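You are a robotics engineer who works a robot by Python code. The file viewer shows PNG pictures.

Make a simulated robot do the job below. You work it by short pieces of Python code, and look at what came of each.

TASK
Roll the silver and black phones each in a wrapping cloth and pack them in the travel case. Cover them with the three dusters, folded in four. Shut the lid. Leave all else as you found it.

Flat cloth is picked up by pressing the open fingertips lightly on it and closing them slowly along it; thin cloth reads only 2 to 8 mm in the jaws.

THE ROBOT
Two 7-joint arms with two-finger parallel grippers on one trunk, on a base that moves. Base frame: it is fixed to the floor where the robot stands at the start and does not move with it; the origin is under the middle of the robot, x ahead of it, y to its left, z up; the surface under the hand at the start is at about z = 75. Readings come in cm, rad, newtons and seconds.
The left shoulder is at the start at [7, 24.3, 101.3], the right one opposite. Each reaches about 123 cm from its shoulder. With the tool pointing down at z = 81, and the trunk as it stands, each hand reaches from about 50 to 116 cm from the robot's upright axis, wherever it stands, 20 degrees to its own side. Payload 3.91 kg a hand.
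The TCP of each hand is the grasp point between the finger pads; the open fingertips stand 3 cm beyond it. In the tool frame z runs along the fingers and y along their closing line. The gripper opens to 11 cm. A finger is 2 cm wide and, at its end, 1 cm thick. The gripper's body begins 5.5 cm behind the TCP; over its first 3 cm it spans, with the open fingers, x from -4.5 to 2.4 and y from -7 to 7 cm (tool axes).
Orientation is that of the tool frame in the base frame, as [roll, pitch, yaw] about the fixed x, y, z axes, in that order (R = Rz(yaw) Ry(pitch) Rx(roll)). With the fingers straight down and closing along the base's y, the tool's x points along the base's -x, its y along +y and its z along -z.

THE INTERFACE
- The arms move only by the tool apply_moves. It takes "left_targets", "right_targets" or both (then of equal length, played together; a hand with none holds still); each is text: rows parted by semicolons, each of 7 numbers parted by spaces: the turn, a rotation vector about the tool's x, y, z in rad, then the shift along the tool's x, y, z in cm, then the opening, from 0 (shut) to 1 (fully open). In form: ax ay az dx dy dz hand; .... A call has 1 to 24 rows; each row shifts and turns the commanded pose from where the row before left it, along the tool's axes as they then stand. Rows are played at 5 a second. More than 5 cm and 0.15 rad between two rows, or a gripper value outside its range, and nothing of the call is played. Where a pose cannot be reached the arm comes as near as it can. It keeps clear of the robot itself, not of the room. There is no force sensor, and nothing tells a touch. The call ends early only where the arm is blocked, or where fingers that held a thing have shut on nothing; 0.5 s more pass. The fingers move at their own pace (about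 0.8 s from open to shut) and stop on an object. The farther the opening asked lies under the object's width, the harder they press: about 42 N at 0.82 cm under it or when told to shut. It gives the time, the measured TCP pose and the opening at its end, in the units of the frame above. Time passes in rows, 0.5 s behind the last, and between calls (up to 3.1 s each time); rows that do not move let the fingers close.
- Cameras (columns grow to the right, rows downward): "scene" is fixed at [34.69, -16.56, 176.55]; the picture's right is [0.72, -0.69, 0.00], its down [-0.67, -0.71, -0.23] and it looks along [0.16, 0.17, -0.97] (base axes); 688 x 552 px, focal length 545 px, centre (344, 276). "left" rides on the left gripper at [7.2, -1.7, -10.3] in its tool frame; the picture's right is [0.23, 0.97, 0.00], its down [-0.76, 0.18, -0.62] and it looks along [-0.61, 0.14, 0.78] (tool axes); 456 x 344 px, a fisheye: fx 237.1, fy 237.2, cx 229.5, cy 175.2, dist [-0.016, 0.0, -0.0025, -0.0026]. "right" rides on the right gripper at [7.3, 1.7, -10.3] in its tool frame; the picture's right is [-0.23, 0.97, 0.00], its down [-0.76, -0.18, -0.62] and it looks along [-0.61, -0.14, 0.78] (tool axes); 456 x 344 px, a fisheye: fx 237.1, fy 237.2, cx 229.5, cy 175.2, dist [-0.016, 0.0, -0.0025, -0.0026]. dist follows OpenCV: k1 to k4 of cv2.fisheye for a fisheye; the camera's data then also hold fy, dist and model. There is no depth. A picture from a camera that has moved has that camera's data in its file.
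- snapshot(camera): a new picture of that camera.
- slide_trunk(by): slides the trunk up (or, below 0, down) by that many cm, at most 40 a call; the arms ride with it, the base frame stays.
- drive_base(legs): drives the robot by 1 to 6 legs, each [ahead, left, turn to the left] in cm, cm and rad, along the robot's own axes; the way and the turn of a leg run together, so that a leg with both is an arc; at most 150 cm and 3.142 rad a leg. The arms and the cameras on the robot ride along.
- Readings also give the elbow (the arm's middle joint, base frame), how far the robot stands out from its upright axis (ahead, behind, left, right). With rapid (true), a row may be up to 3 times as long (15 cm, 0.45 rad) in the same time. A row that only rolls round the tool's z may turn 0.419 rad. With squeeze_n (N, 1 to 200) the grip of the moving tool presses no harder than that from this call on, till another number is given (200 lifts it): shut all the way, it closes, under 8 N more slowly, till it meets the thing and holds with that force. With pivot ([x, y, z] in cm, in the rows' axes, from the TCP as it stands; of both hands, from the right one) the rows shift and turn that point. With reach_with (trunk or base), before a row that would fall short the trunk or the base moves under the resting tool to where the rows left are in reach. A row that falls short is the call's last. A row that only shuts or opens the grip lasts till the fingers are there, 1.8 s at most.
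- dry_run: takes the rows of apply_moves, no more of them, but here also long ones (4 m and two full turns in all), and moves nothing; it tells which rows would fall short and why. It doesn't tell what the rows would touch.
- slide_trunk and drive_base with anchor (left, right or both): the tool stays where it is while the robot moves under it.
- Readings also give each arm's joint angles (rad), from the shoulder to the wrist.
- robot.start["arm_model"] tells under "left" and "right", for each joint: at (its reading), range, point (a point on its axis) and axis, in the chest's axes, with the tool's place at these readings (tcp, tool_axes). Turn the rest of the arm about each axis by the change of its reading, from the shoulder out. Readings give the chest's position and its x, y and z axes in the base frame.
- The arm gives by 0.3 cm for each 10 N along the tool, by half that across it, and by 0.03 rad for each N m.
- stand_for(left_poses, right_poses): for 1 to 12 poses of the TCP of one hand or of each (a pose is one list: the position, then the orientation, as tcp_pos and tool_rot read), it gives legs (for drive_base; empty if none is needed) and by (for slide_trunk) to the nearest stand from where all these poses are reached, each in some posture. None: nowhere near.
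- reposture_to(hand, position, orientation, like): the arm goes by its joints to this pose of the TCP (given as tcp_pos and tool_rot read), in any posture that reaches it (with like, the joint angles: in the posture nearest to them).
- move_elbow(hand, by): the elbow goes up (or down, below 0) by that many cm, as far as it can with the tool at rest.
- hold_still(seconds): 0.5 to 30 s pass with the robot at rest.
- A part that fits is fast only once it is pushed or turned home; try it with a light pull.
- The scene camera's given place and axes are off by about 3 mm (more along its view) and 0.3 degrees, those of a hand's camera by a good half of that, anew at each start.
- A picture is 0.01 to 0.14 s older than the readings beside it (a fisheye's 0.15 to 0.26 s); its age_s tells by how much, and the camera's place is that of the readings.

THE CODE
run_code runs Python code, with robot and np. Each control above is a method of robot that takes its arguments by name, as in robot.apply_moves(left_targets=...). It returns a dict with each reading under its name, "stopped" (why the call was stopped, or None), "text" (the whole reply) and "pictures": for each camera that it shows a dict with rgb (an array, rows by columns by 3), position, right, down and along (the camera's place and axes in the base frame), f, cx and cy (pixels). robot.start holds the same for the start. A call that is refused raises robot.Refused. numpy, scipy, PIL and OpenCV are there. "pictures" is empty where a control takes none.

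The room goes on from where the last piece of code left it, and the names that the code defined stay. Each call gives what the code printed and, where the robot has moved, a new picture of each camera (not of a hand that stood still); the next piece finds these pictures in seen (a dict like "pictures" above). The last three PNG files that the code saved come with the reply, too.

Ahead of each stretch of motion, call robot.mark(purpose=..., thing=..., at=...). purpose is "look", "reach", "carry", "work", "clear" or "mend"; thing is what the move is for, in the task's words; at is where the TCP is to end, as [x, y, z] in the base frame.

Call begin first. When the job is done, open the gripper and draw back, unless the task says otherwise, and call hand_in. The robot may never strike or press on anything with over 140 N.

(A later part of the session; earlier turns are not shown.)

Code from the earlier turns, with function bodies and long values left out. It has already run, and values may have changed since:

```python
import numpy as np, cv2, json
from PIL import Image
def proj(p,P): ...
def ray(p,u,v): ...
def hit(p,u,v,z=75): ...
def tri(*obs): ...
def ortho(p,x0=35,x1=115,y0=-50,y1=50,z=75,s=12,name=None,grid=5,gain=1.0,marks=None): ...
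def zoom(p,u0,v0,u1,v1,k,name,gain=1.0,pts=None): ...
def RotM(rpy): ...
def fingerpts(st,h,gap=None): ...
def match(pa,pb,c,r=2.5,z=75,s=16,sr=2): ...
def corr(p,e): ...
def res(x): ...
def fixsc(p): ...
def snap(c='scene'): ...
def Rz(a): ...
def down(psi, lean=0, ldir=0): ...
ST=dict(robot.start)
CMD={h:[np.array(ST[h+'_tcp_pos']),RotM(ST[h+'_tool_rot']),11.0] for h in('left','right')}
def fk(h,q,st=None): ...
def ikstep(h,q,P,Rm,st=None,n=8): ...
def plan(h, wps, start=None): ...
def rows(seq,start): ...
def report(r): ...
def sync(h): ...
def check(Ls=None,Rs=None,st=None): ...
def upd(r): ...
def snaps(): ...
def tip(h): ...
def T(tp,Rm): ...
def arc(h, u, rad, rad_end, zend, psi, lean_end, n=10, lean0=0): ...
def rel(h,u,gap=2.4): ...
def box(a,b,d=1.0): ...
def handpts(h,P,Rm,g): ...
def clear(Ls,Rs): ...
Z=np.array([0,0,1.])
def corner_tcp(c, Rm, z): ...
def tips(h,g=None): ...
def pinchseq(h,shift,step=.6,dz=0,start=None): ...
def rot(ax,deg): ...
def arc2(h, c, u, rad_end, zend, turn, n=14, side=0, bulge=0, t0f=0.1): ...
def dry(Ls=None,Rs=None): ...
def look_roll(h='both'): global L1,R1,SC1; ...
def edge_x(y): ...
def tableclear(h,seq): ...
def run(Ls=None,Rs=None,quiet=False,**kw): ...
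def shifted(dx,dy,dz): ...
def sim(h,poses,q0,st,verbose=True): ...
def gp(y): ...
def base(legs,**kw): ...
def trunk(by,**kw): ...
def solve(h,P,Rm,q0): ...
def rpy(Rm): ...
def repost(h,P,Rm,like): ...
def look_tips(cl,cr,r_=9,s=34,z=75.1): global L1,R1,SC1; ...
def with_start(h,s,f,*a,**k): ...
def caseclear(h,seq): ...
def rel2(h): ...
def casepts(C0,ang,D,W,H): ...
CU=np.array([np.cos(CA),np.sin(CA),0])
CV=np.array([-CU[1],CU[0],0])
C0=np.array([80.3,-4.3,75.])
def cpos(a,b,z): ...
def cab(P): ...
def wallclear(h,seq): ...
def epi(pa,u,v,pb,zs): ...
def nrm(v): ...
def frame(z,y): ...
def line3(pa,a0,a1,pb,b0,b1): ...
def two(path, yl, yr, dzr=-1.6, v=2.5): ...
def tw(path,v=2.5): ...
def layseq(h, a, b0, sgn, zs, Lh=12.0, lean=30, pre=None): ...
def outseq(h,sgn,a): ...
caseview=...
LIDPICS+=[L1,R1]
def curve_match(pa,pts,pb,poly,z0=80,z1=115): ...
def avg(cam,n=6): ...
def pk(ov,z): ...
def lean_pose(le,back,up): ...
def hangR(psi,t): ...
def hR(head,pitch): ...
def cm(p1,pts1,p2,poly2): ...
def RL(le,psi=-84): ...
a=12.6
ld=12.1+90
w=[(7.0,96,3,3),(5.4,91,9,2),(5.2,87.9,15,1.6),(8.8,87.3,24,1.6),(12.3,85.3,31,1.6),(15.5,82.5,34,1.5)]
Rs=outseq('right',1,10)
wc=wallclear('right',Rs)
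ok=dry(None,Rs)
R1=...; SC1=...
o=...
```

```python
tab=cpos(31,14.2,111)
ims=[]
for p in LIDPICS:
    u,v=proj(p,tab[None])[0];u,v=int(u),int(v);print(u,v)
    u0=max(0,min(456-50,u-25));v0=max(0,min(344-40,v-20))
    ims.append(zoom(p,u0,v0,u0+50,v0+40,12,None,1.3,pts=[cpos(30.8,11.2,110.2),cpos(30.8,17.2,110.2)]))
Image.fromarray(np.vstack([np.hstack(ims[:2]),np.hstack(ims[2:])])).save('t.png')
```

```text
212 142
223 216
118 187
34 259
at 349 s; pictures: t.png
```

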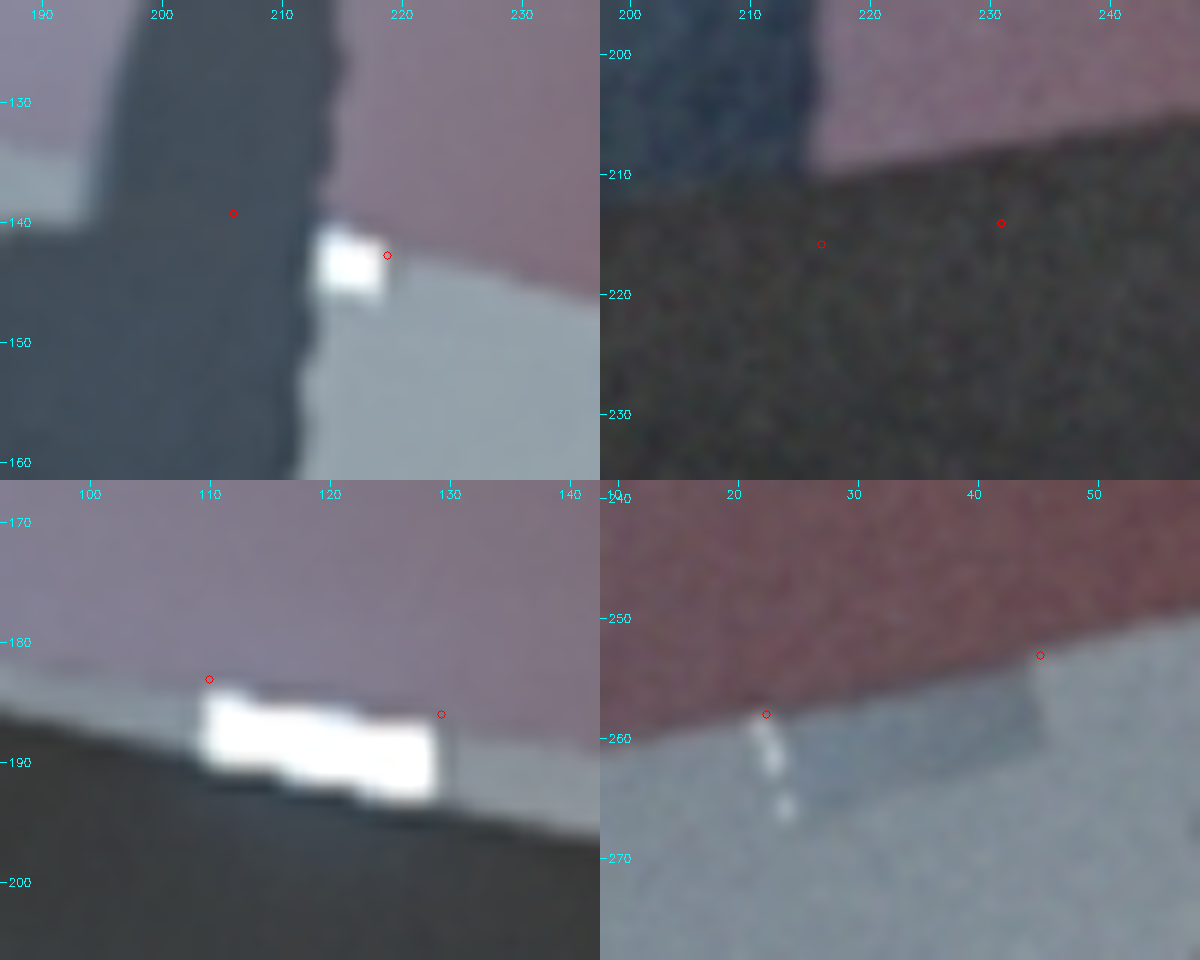

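```python
HG=np.array([24.8,86.3]);RE=26.3;TH0=104.
def lidpose(th,d,lam,play=.9,t=.6,off=0):
    E=HG+RE*np.array([-np.cos(np.radians(th)),np.sin(np.radians(th))])
    de=np.radians(lam-(90-th));l=np.radians(lam)
    zt=np.array([np.sin(l),-np.cos(l)]);bk=np.array([np.cos(l),np.sin(l)])   # bk: toward the back/upper finger
    c=E+zt*d-bk*(d*np.tan(de)/2)+bk*off;g=abs(d*np.tan(de))+t/np.cos(de)+play
    Rm=down(102.1,lam,12.1);return T(cpos(c[0],14.2,c[1]),Rm),Rm,g
def lidclear(seq,th=TH0,h='right'):
    m=99;r_=np.array([-np.cos(np.radians(th)),np.sin(np.radians(th))]);n=np.array([r_[1],-r_[0]])
    for s in seq:
        q=cab(handpts(h,*s));w=q[:,[0,2]]-HG;u=w@r_;v=np.abs(w@n)-.3;b=q[:,1]
        d1=np.sqrt(np.maximum(0,np.maximum(-u,u-24.7))**2+np.maximum(0,v)**2+np.maximum(0,np.abs(b-14.2)-14.3)**2)
        d2=np.sqrt(np.maximum(0,np.maximum(24-u,u-RE))**2+np.maximum(0,v)**2+np.maximum(0,np.abs(b-14.2)-3)**2)
        m=min(m,d1.min(),d2.min())
    return round(m,2)
lam0=22
p1,Rl0,g1=lidpose(TH0,2.8,lam0,play=2.5)
pre=p1-Rl0[:,2]*6
Rs=plan('right',[(cpos(16,14.2,112),down(55,10,12.1),5,3.5),(pre,Rl0,g1,2.5)])
print(len(Rs),cab(pre).round(1),g1,lidclear(Rs),max(handpts('right',*s)[:,0].max() for s in Rs+[(p1,Rl0,g1)]))
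check(None,Rs);ok=dry(None,Rs+[(p1,Rl0,g1)])
arc=[lidpose(th,np.interp(th,[0,20,50,104],[1.1,1.8,2.6,2.8]),np.interp(th,[0,104],[62,lam0])) for th in np.linspace(104,0,27)]
check(None,Rs+arc);print(caseclear('right',arc),tableclear('right',arc));ok2=dry(None,Rs+arc)
```

```text
12 [ 27.9  14.2 117.2] 5.275959864914884 2.88 117.35800845163921
right 12 margin [1.14 0.73 0.49 1.02 1.08 0.81 1.95] end [ 1.79  0.33 -1.89  1.06  1.69 -1.12 -1.05] elbow [ 63. -42. 139.]
every row is in reach
right 39 margin [1.11 0.68 0.49 0.47 1.08 0.81 1.91] end [ 1.38  0.79 -2.04  2.   -0.11 -0.99  0.27] elbow [ 51. -64. 120.]
0.9 9.2
every row is in reach
at 349 s; pictures: scene
```

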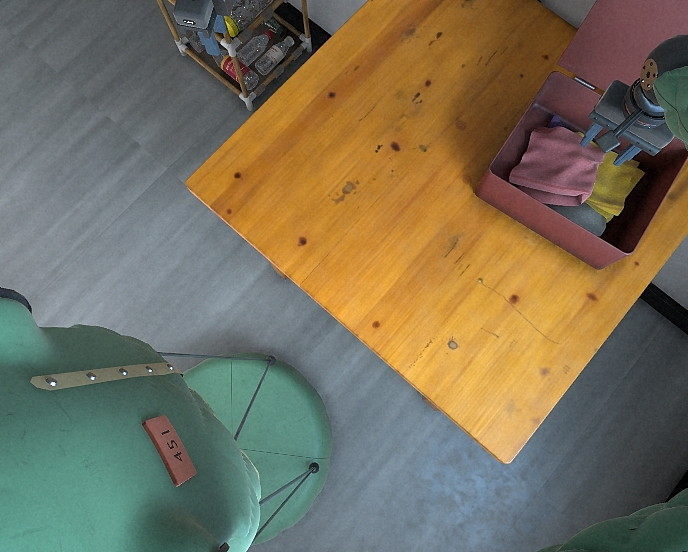

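```python
robot.mark(purpose='reach',thing="travel case's lid (tab)",at=list(np.round(p1,1)))
r=run(None,Rs)
SC1,L1,R1=avg('scene',2),snap('left'),avg('right',3)
def lidpts(th,H=None):
    H=HG if H is None else H
    r_=np.array([-np.cos(np.radians(th)),np.sin(np.radians(th))]);o=[]
    for u,b in[(0,0),(0,28.4),(24.7,0),(24.7,28.4),(24.7,11.2),(24.7,17.2),(RE,11.2),(RE,17.2),(12,28.4),(18,28.4)]:
        w=H+u*r_;o.append(cpos(w[0],b,w[1]))
    return o
zoom(R1,60,0,400,260,3,'r.png',1.5,pts=lidpts(TH0))
```

```text
t 352.9 stop None
 l [60.0, 42.04, 97.75] err [ 0.    0.04 -0.25] 0.004 gap 3.32 q [1.36, 1.45, -1.6, 2.2, 1.4, -1.39, -0.19] elb [21.3, 73.3, 126.9]
 r [110.67, -12.17, 117.1] err [ 0.12  0.17 -0.09] 0.002 gap 5.35 q [1.8, 0.34, -1.88, 1.1, 1.67, -1.12, -1.02] elb [62.1, -43.4, 139.9]
at 353 s; pictures: scene, right, r.png
```

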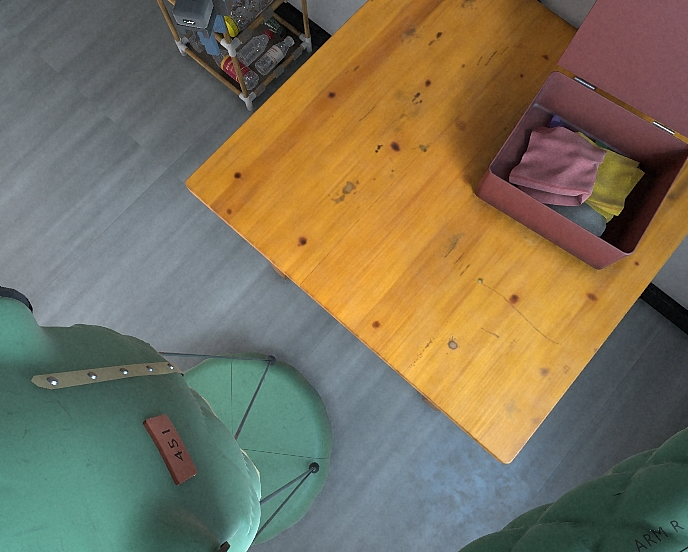

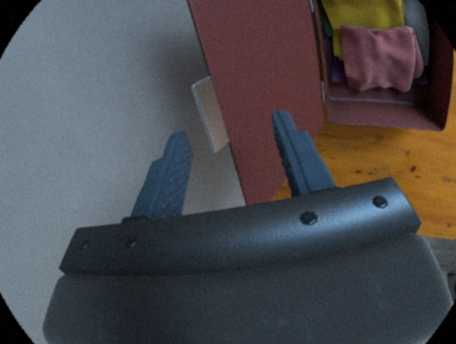

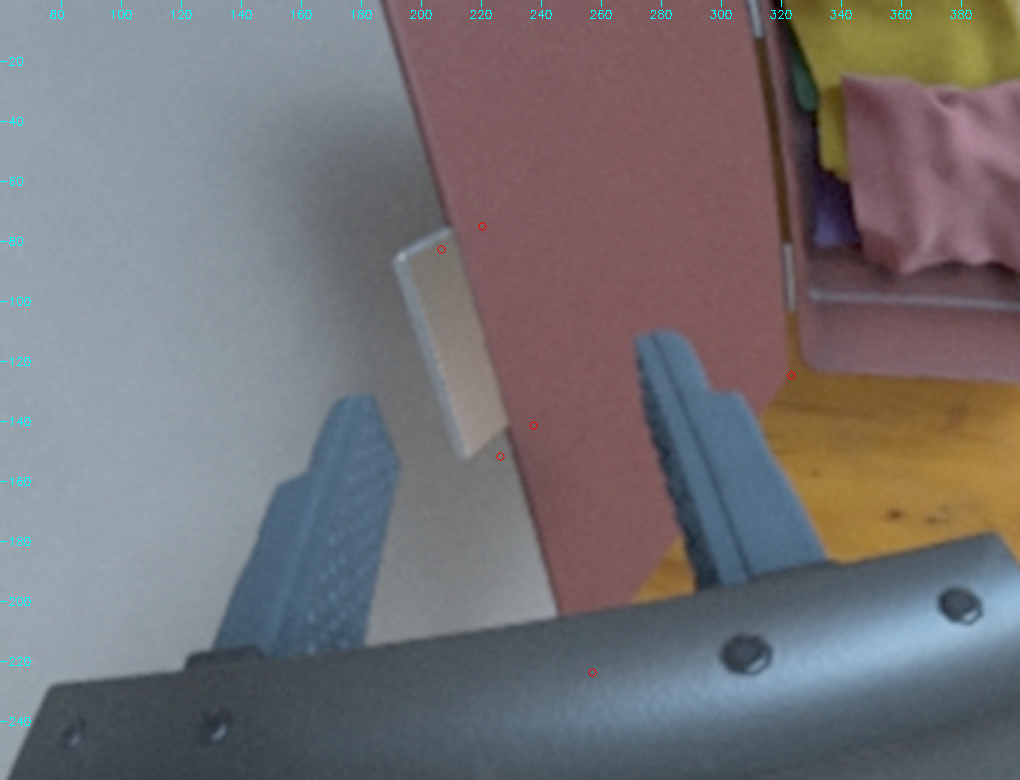

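```python
P2,P3=LIDPICS[2],LIDPICS[3]
for nm,o in {'out R':((R1,193,85),(P2,109.5,190.5),(P3,24,266.5)),'out L':((R1,215,152),(P2,128.3,193),(P3,45.5,261)),'in R':((R1,210.5,76),(P2,109.8,184),(P3,21.5,258)),'in L':((R1,229,141.5),(P2,128.6,187),(P3,44.2,253.5))}.items():
    X,e=tri(*o);print(nm,cab(X).round(2),e)
zoom(R1,290,0,350,135,7,'r.png',1.6);zoom(SC1,545,55,688,150,7,'s.png',1.4);zoom(R1,180,65,250,165,9,'t.png',1.3)
```

```text
out R [ 31.95  17.34 112.12] [np.float64(0.16), np.float64(0.23), np.float64(0.1)]
out L [ 31.91  11.47 112.02] [np.float64(0.21), np.float64(0.27), np.float64(0.08)]
in R [ 31.45  17.39 110.31] [np.float64(0.17), np.float64(0.16), np.float64(0.08)]
in L [ 31.34  11.44 110.39] [np.float64(0.17), np.float64(0.18), np.float64(0.09)]
at 353 s; pictures: r.png, s.png, t.png
```

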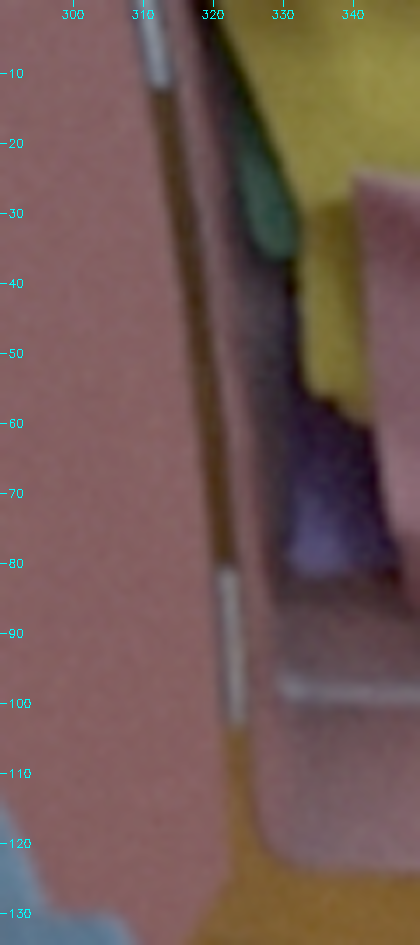

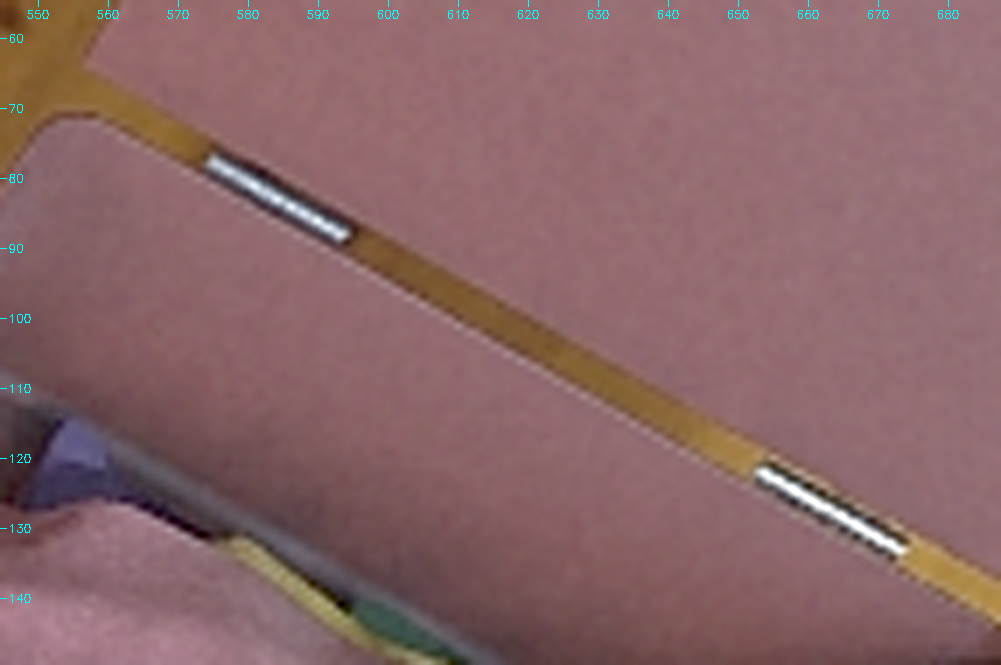

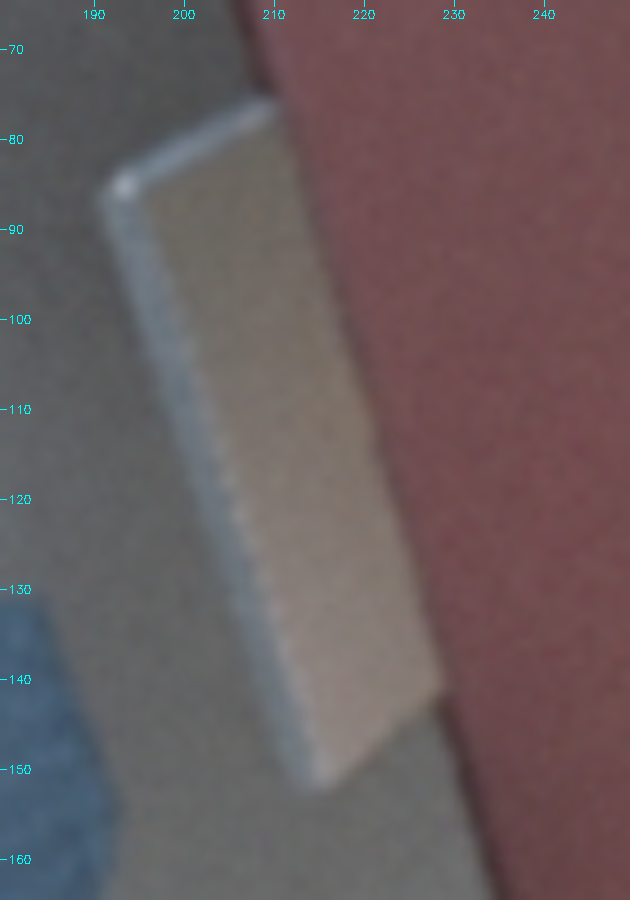

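```python
for nm,o in {'h L0':((SC1,574.5,77),(R1,323,103)),'h L1':((SC1,594.5,88),(R1,322,81)),'h R0':((SC1,653,121),(R1,312.5,12.5)),'lid foot L':((SC1,556.5,64),(R1,322.5,123))}.items():
    X,e=tri(*o);print(nm,cab(X).round(2),e)
for nm,(u,v) in {'tab end R':(193,85.5),'tab end L':(214.5,151.5)}.items():
    print(nm,[cab(hit(R1,u,v,z)).round(2) for z in(111.8,112.1,112.4)])
```

```text
h L0 [24.76  4.31 86.4 ] [np.float64(0.11), np.float64(0.11)]
h L1 [24.69  8.46 86.56] [np.float64(0.14), np.float64(0.14)]
h R0 [24.82 20.3  86.59] [np.float64(0.07), np.float64(0.07)]
lid foot L [25.04  0.29 86.58] [np.float64(0.18), np.float64(0.18)]
tab end R [array([ 32.36,  17.12, 111.8 ]), array([ 32.15,  17.21, 112.1 ]), array([ 31.95,  17.3 , 112.4 ])]
tab end L [array([ 32.3 ,  11.16, 111.8 ]), array([ 32.1 ,  11.38, 112.1 ]), array([ 31.89,  11.59, 112.4 ])]
at 353 s; pictures: none, as the robot has not moved
```

```python
HG=np.array([24.65,86.55]);RE=26.6;TH0=106.
def arcpose(th,play=.8):
    return lidpose(th,np.interp(th,[0,20,50,106],[1.25,1.8,2.6,2.8]),np.interp(th,[0,106],[62,22]),play=play,t=.35)
p1,Rl0,g1=arcpose(TH0,2.2)
Rs=plan('right',[(p1-Rl0[:,2]*3.5,Rl0,g1+.6,2),(p1,Rl0,g1,1.4)])
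print(lidclear(Rs))
Rs2=[arcpose(th,pl) for th,pl in[(105,1.4),(102.5,.9),(99,.8),(95,.8),(91,.8),(87,.8),(84,.8)]]
print([round(s[2],2) for s in Rs2]);ok=dry(None,Rs+Rs2)
SC0=SC1
if ok:
    r=run(None,Rs,quiet=True)
    Ra_=snap('right')
    robot.mark(purpose='work',thing="travel case's lid (shut it)",at=list(np.round(arcpose(0)[0],1)))
    r=run(None,Rs2,squeeze_n=15)
    SC1,L1,R1=snaps()
    zoom(Ra_,100,0,360,240,3,'a.png',1.5,pts=lidpts(TH0))
    zoom(R1,100,0,360,240,3,'r.png',1.5,pts=lidpts(84))
    Image.fromarray(np.hstack([zoom(SC0,460,50,688,290,3,None,1.3),zoom(SC1,460,50,688,290,3,None,1.3)])).save('s.png')
```

```text
0.0
[np.float64(3.98), np.float64(3.34), np.float64(3.07), np.float64(2.88), np.float64(2.7), np.float64(2.53), np.float64(2.41)]
every row is in reach
t 356.3 stop None
 l [60.05, 42.06, 97.7] err [ 0.05  0.06 -0.3 ] 0.004 gap 3.32 q [1.35, 1.44, -1.6, 2.2, 1.4, -1.39, -0.19] elb [21.4, 73.3, 127.1]
 r [104.14, -13.59, 112.85] err [ 0.14  0.15 -0.08] 0.008 gap 2.35 q [1.83, 0.48, -1.98, 1.43, 1.46, -0.93, -0.75] elb [59.2, -50.6, 140.9]
at 356 s; pictures: scene, right, a.png, r.png, s.png
```

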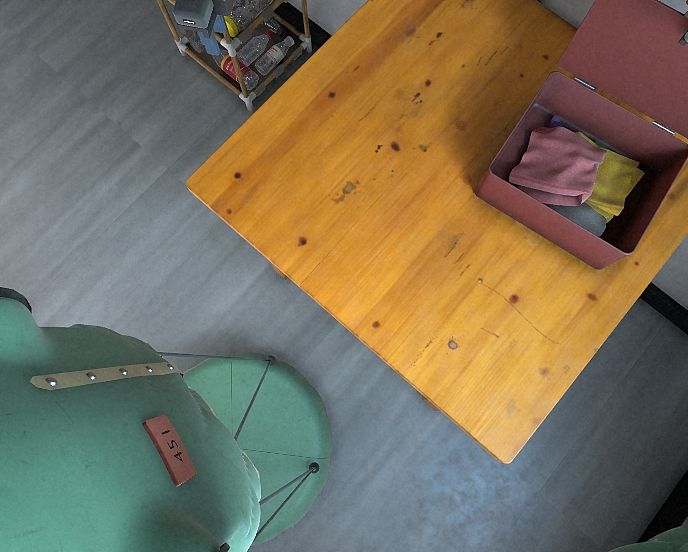

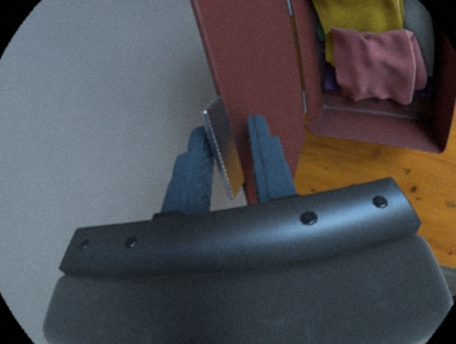

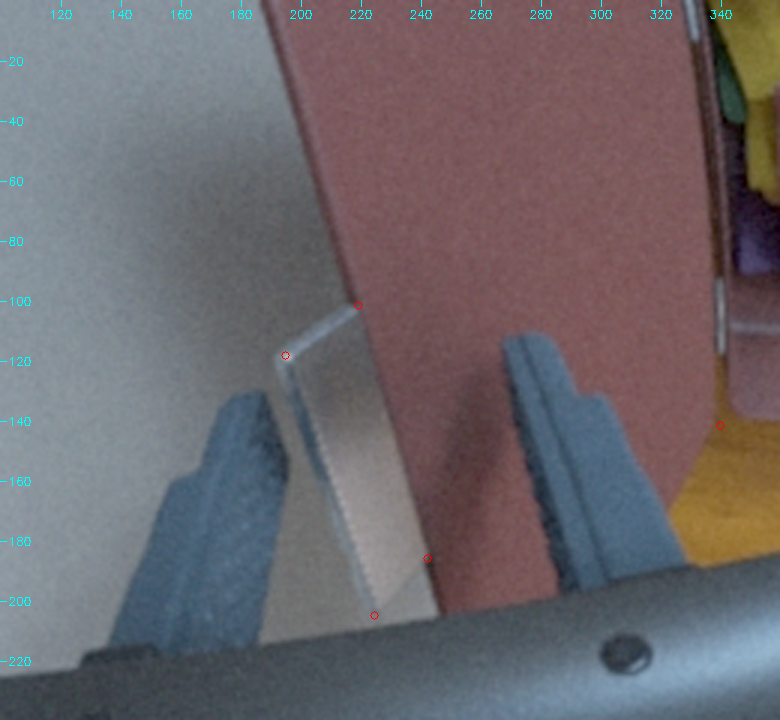

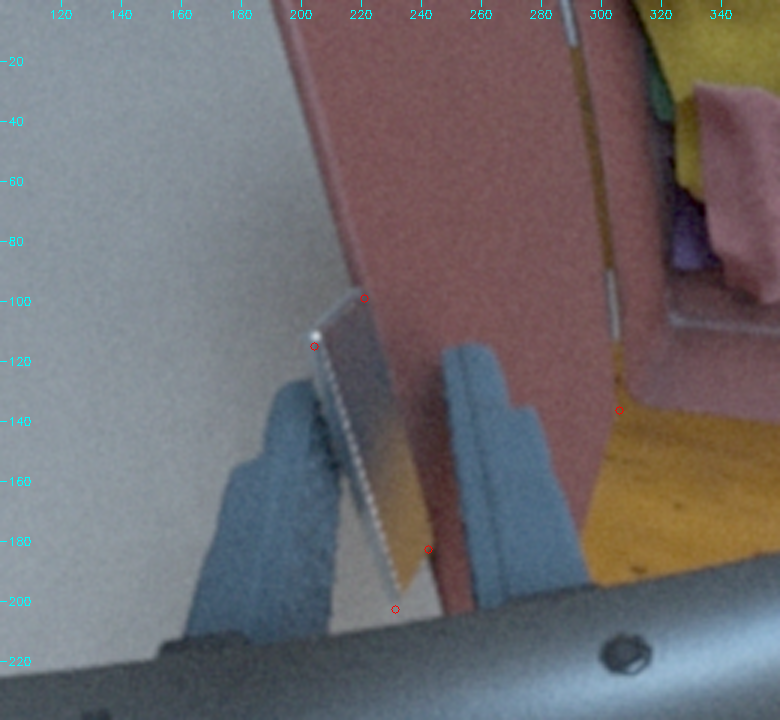

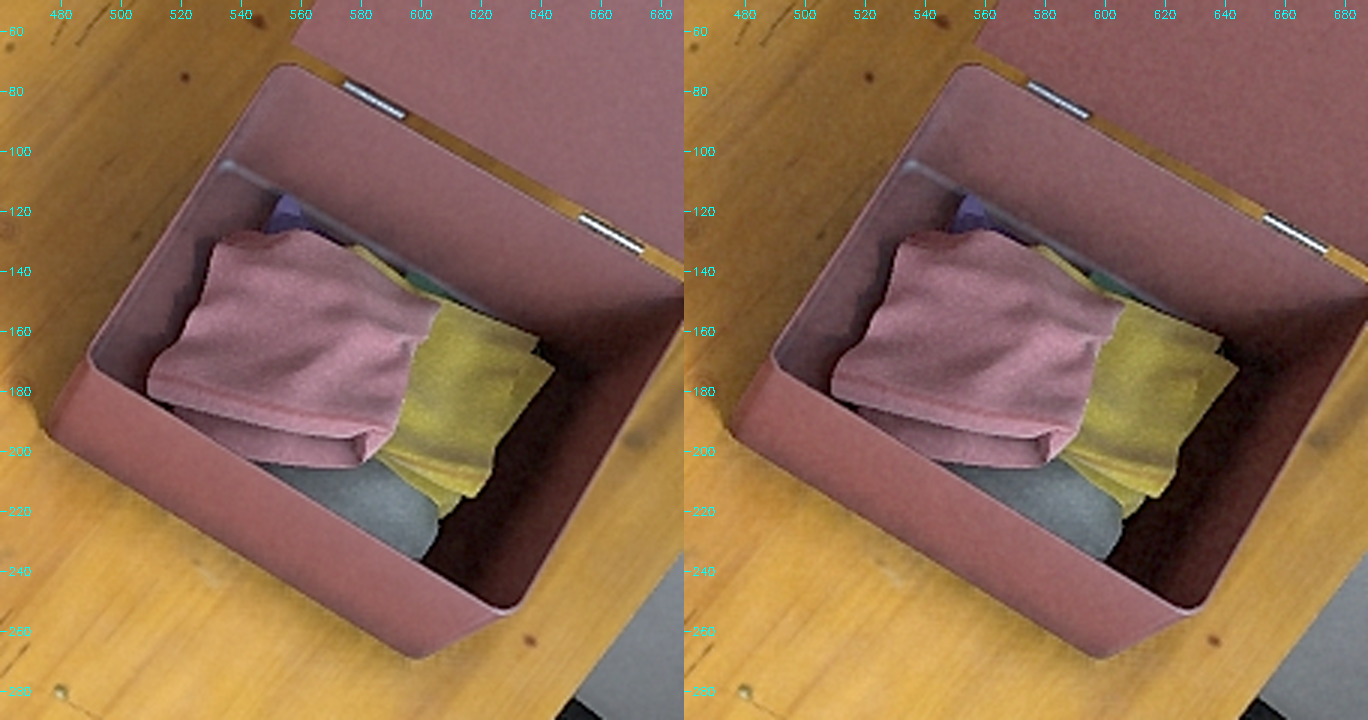

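```python
print([lidclear([s]) for s in Rs])
Rs=[arcpose(th) for th in np.linspace(79,20,12)]
print([round(s[2],2) for s in Rs]);ok=dry(None,Rs)
if ok:
    r=run(None,Rs)
    SC1,L1,R1=snaps()
    zoom(R1,60,0,400,260,3,'r.png',1.5,pts=lidpts(20))
    zoom(SC1,420,30,688,300,3,'s.png',1.3,pts=lidpts(20))
```

```text
[np.float64(2.31), np.float64(2.14), np.float64(1.5), np.float64(0.73), np.float64(0.0)]
[np.float64(2.22), np.float64(2.03), np.float64(1.85), np.float64(1.68), np.float64(1.51), np.float64(1.36), np.float64(1.2), np.float64(1.24), np.float64(1.37), np.float64(1.48), np.float64(1.58), np.float64(1.66)]
every row is in reach
t 359.2 stop None
 l [60.0, 42.02, 97.77] err [ 0.    0.02 -0.23] 0.004 gap 3.32 q [1.35, 1.44, -1.6, 2.2, 1.4, -1.39, -0.19] elb [21.4, 73.3, 127.0]
 r [82.16, -18.38, 96.64] err [0.03 0.05 0.09] 0.006 gap 1.69 q [1.6, 0.8, -2.05, 2.08, 0.27, -0.97, 0.1] elb [51.2, -64.9, 128.7]
at 359 s; pictures: scene, right, r.png, s.png
```

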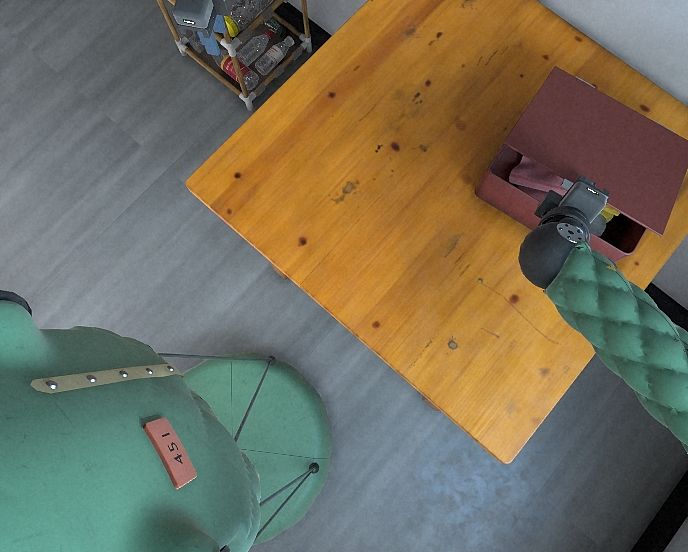

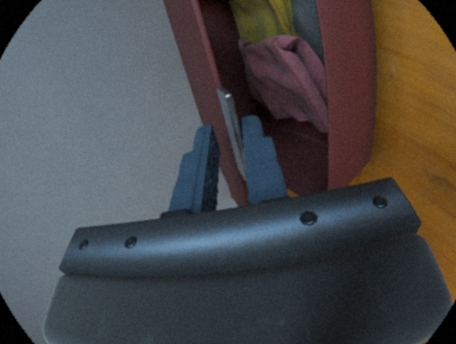

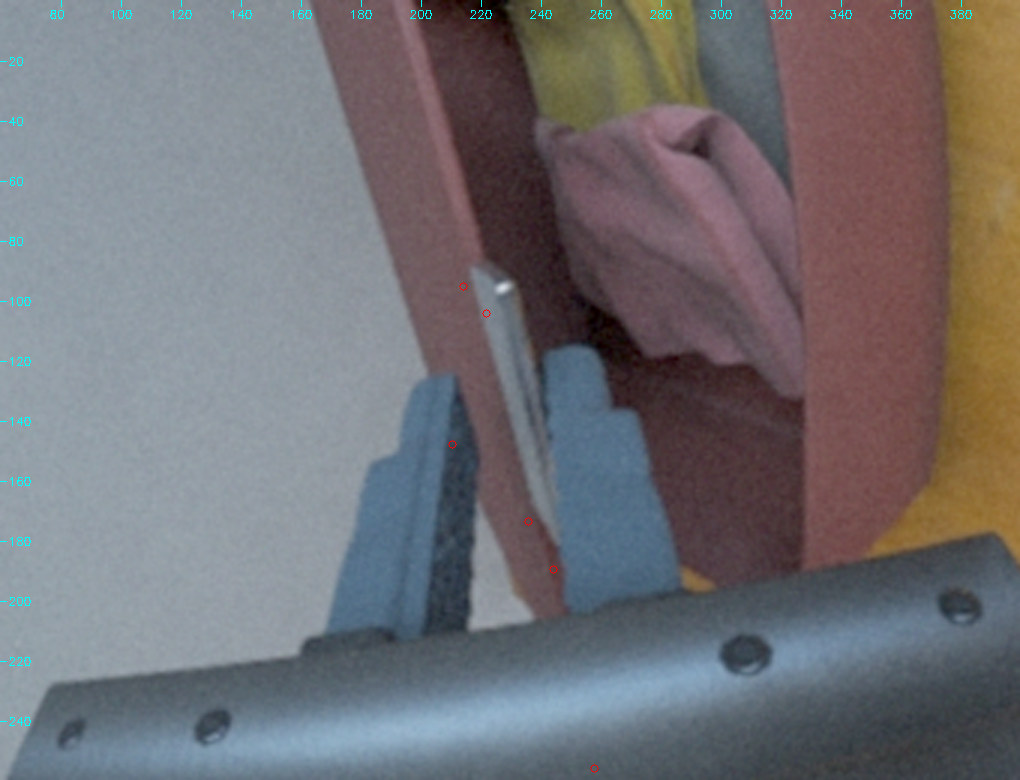

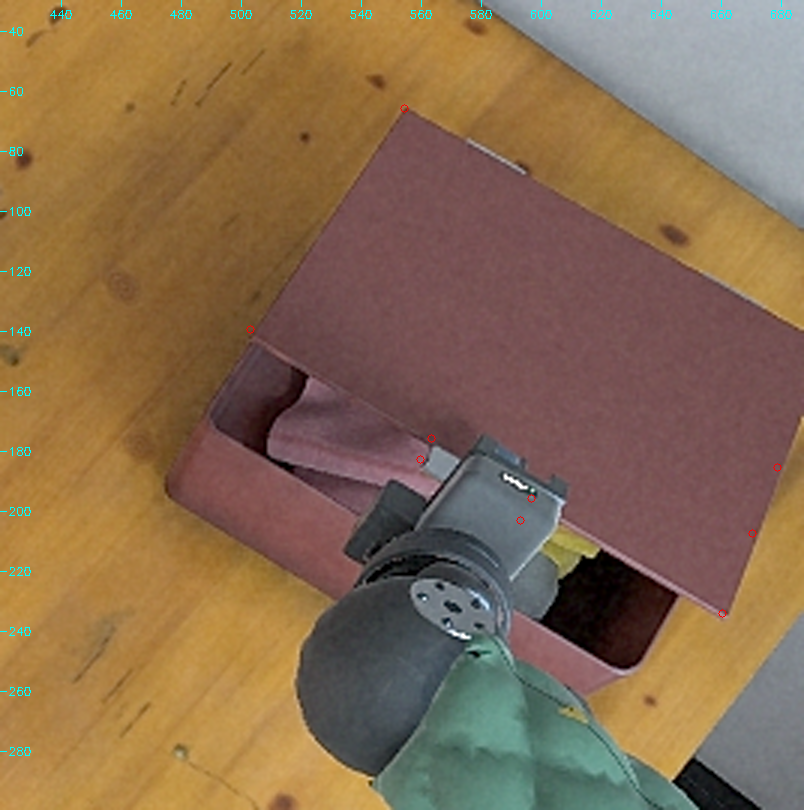

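```python
Rs=[arcpose(th) for th in(15.5,11,7,4,1.5,0,-1)]
cc=caseclear('right',Rs);print(cc,[round(s[2],2) for s in Rs]);ok=dry(None,Rs)
if ok and cc>.3:
    r=run(None,Rs)
    SC1,L1,R1=avg('scene',2),snap('left'),avg('right',3)
    zoom(R1,120,0,340,230,4,'r.png',1.6,pts=lidpts(0))
    zoom(SC1,420,30,688,300,3,'s.png',1.3,pts=lidpts(0))
```

```text
0.68 [np.float64(1.72), np.float64(1.78), np.float64(1.81), np.float64(1.84), np.float64(1.85), np.float64(1.86), np.float64(1.89)]
every row is in reach
t 361.4 stop None
 l [59.99, 42.02, 97.74] err [-0.01  0.02 -0.26] 0.004 gap 3.32 q [1.35, 1.44, -1.6, 2.2, 1.4, -1.39, -0.19] elb [21.5, 73.2, 126.89]
 r [80.03, -18.82, 87.46] err [0.01 0.06 0.25] 0.009 gap 2.09 q [1.38, 0.8, -2.03, 2.03, -0.12, -1.02, 0.27] elb [50.2, -64.9, 120.0]
at 361 s; pictures: scene, right, r.png, s.png
```

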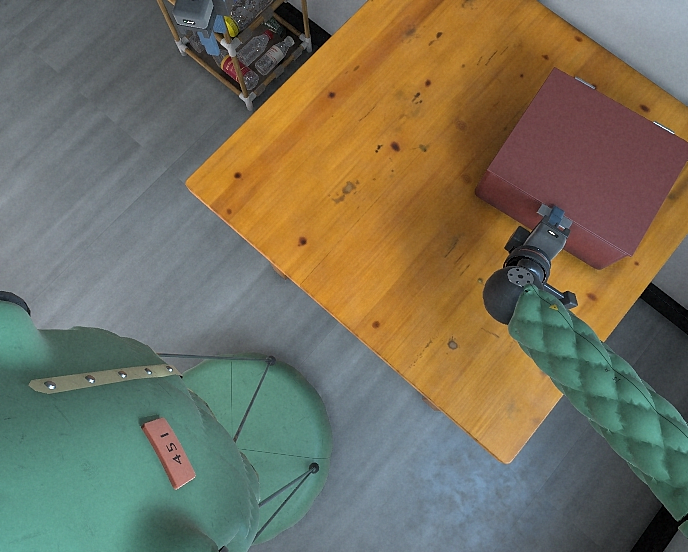

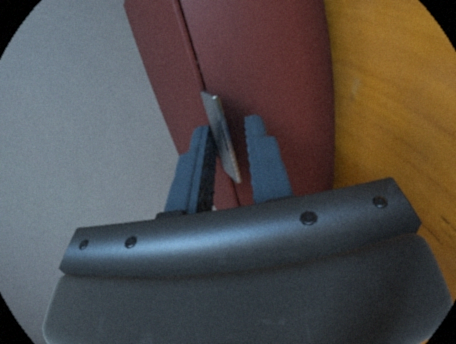

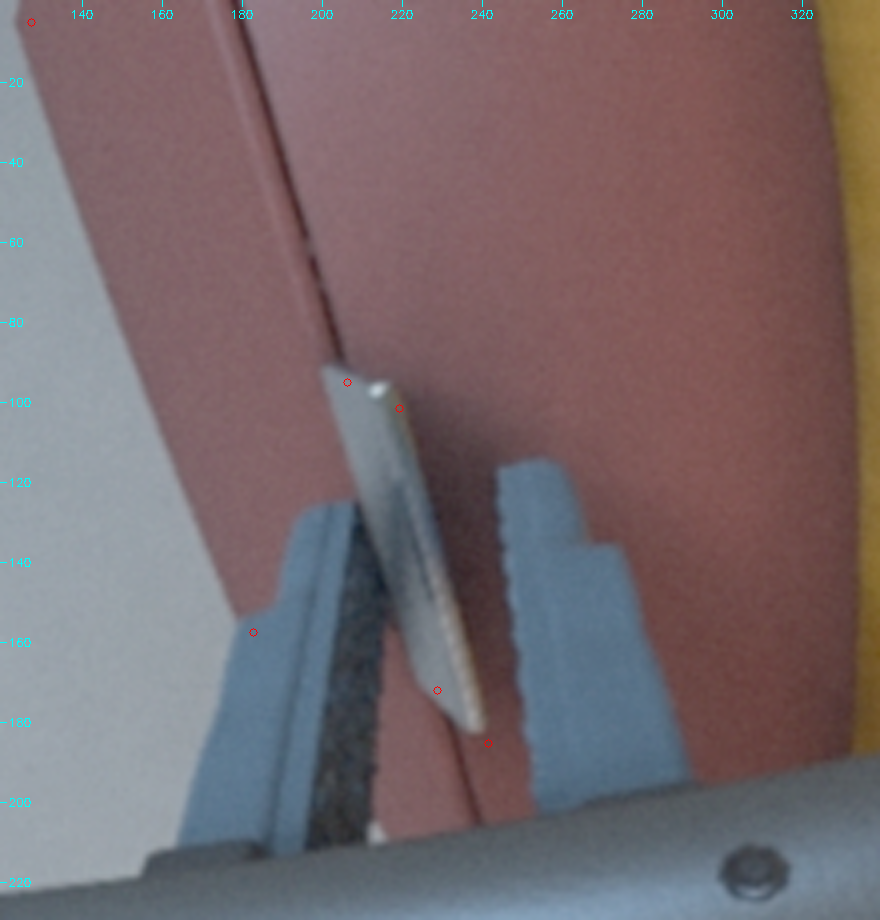

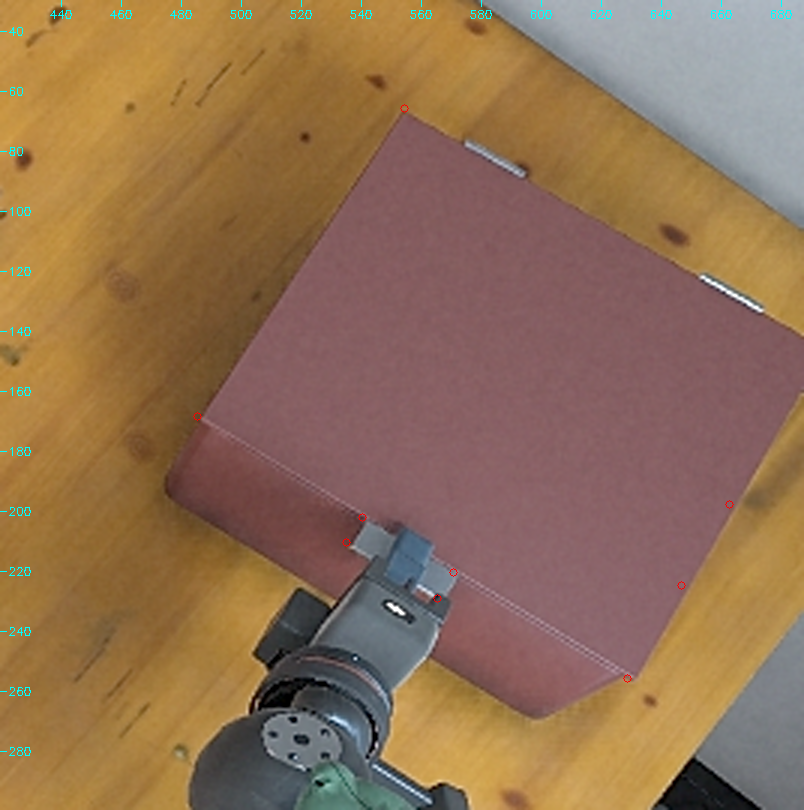

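```python
Rb0=R1;p,Rm,g=CMD['right']
Rs=plan('right',[(p-Z*.75,None,g,.3,3),(None,None,None,1,1)])
robot.mark(purpose='work',thing="travel case's lid (press it home)",at=list(np.round(Rs[-1][0],1)))
r=run(None,Rs,squeeze_n=60)
R1=avg('right',3);SC1=snap('scene')
def front(p,s=60):
    bb=9+np.arange(int(14*s))/s;zz=88-np.arange(int(3.5*s))/s
    B_,Z_=np.meshgrid(bb,zz);P=C0-B_[...,None]*CV+Z*(Z_[...,None]-75)
    uv=proj(p,P).astype(np.float32);o=cv2.remap(p['rgb'],uv[...,0],uv[...,1],cv2.INTER_CUBIC);return (255*(o/255.)**(1/1.5)).astype(np.uint8)
Image.fromarray(np.vstack([front(Rb0),front(R1)])).save('f.png')
Image.fromarray(np.hstack([zoom(Rb0,150,0,280,200,4,None,1.6),zoom(R1,150,0,280,200,4,None,1.6)])).save('r.png')
```

```text
t 362.2 stop None
 l [59.95, 42.03, 97.74] err [-0.05  0.03 -0.26] 0.004 gap 3.32 q [1.35, 1.44, -1.6, 2.19, 1.4, -1.39, -0.19] elb [21.6, 73.2, 126.9]
 r [80.03, -18.82, 87.4] err [0.01 0.06 0.94] 0.030 gap 2.05 q [1.36, 0.8, -2.02, 2.02, -0.15, -1.02, 0.28] elb [50.0, -64.89, 119.5]
at 362 s; pictures: scene, f.png, r.png
```

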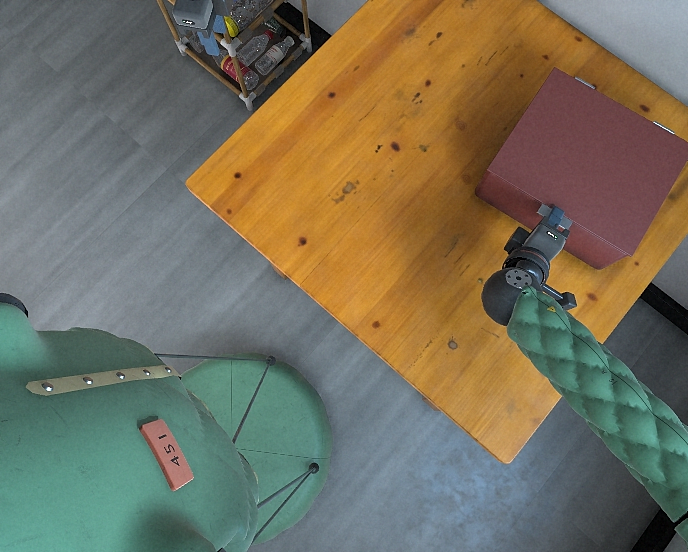

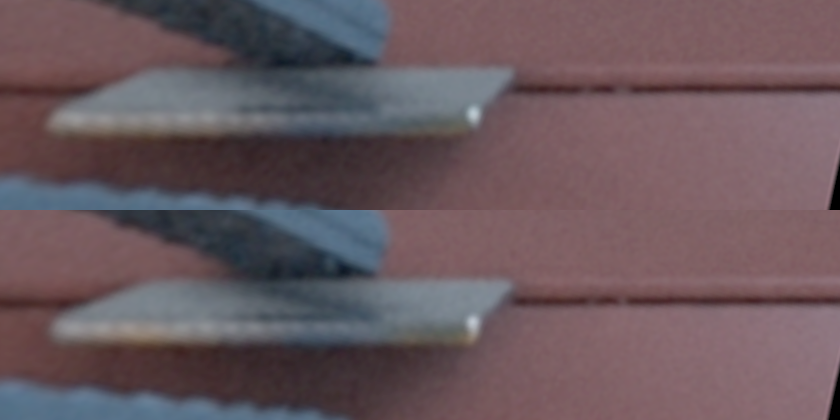

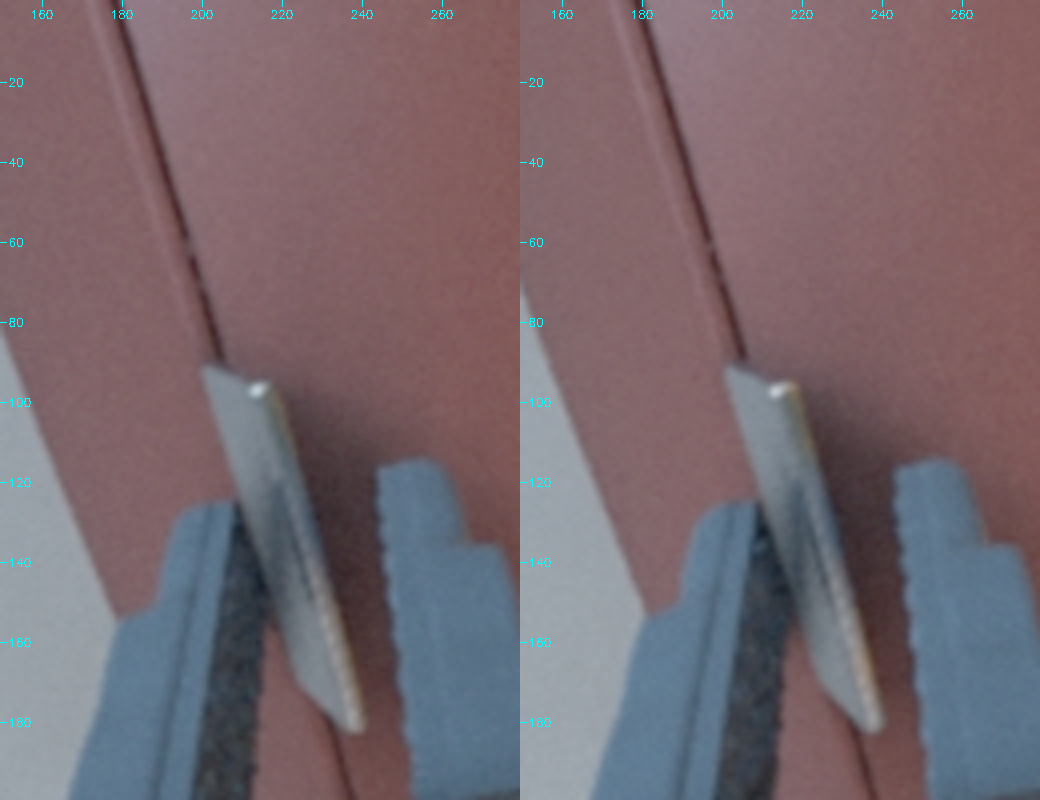

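```python
p,Rm,g=CMD['right'];p0=p+Z*.9
Rs=plan('right',[(p0,None,2.6,.5,2),(p0-CU*4.5+Z*.1,None,4,1.6),(p0-CU*14+Z*9+np.array([0,-5,0]),down(92,48,12.1),8,3)])
cc=caseclear('right',Rs);print(cc,tableclear('right',Rs));check(None,Rs);ok=dry(None,Rs)
if ok and cc>.3:
    robot.mark(purpose='clear',thing="travel case's lid",at=list(np.round(Rs[-1][0],1)))
    r=run(None,Rs)
    SC1,L1,R1=avg('scene',2),snap('left'),avg('right',3)
    zoom(R1,0,0,456,344,2,'r.png',1.5)
    zoom(SC1,440,40,688,290,4,'s.png',1.3,pts=[cpos(0,0,75),cpos(0,28.4,75),cpos(0,0,86.8),cpos(0,28.4,86.8)])
```

```text
0.52 8.41
right 10 margin [1.42 1.19 0.5  0.15 2.59 0.97 2.73] end [ 1.55  1.08 -2.06  2.37  0.28 -1.03  0.16] elbow [ 39. -74. 127.]
every row is in reach
t 365.2 stop None
 l [59.97, 42.01, 97.78] err [-0.03  0.01 -0.22] 0.004 gap 3.32 q [1.35, 1.44, -1.6, 2.19, 1.4, -1.39, -0.19] elb [21.5, 73.2, 126.9]
 r [66.33, -26.76, 96.48] err [-0.    0.06  0.12] 0.006 gap 7.99 q [1.56, 1.09, -2.07, 2.39, 0.27, -1.04, 0.16] elb [39.0, -74.9, 127.3]
at 365 s; pictures: scene, right, r.png, s.png
```

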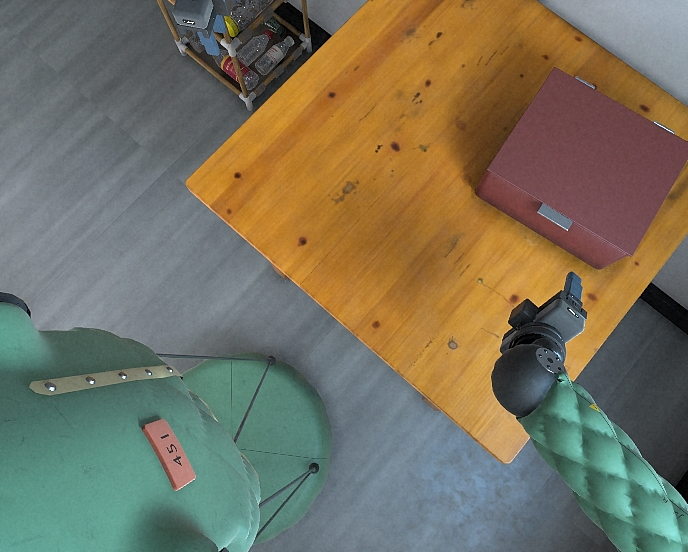

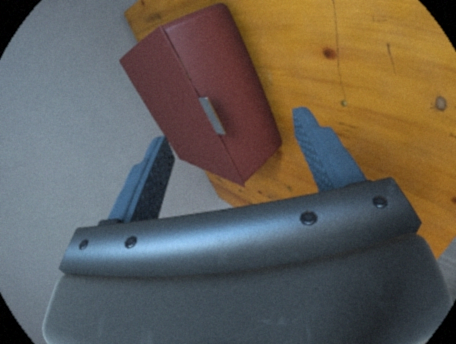

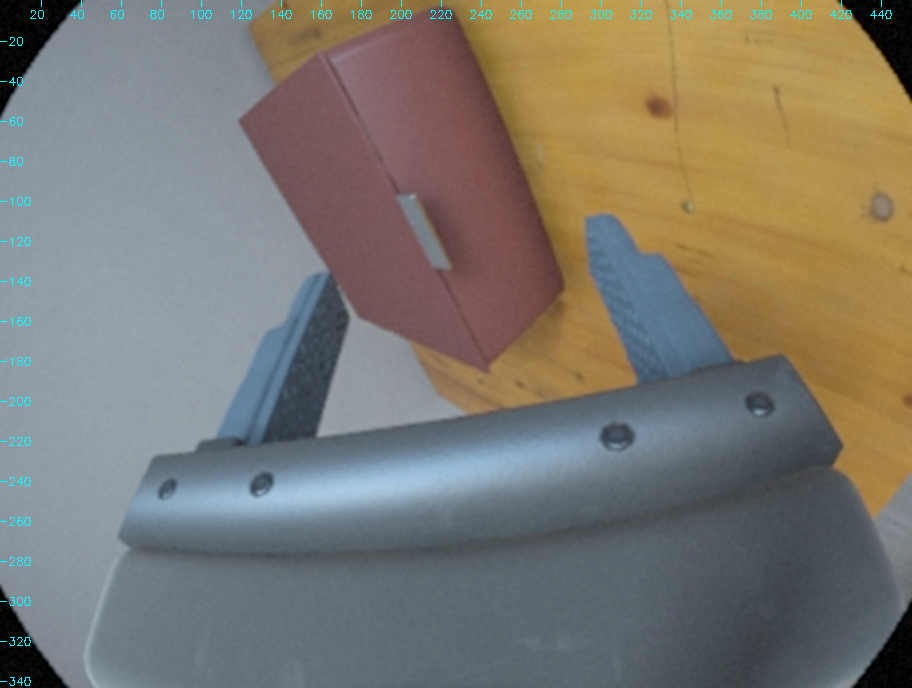

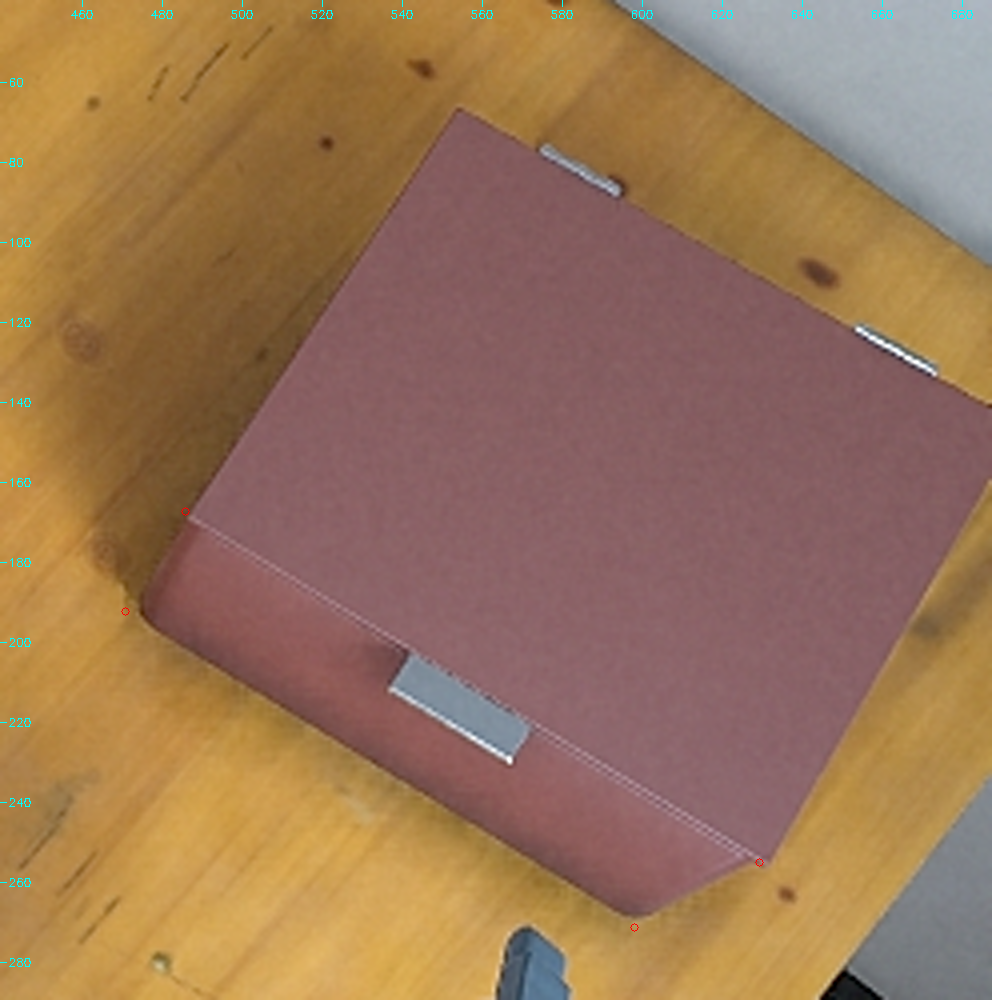

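```python
S0=robot.start['pictures']['scene']['rgb']
Image.fromarray(np.hstack([S0,SC1['rgb']])).save('cmp.png')
print(ST['left_finger_gap'],ST['right_finger_gap'])
```

```text
3.32 7.99
at 365 s; pictures: cmp.png
```

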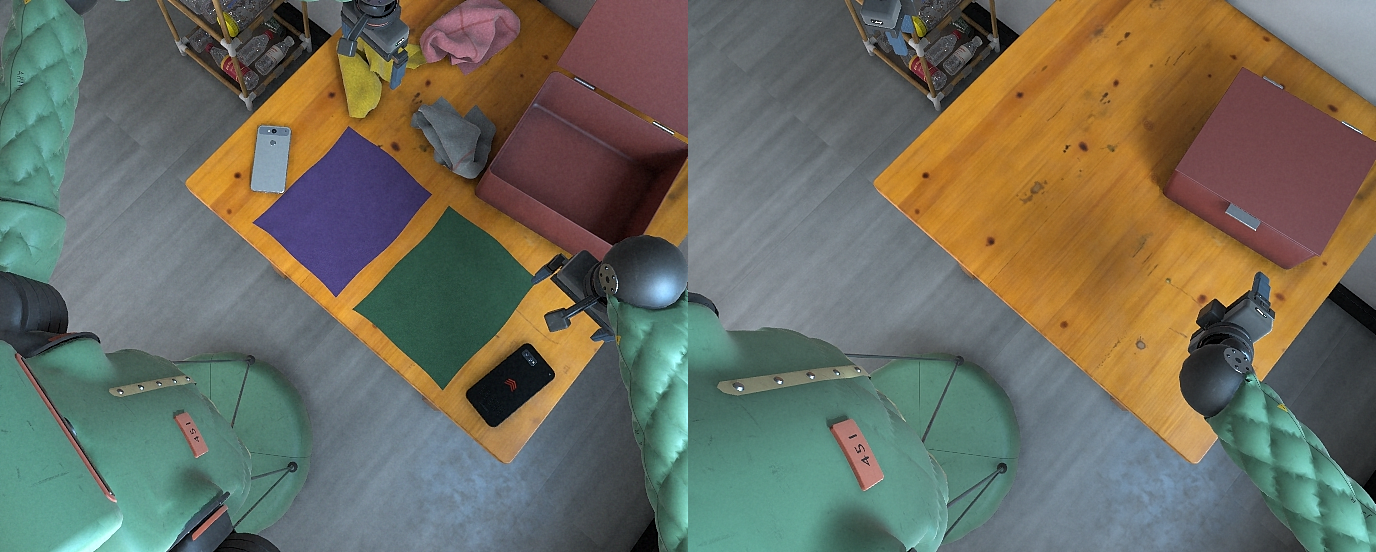

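Request:
hand_in()

```text
Handed in.
```

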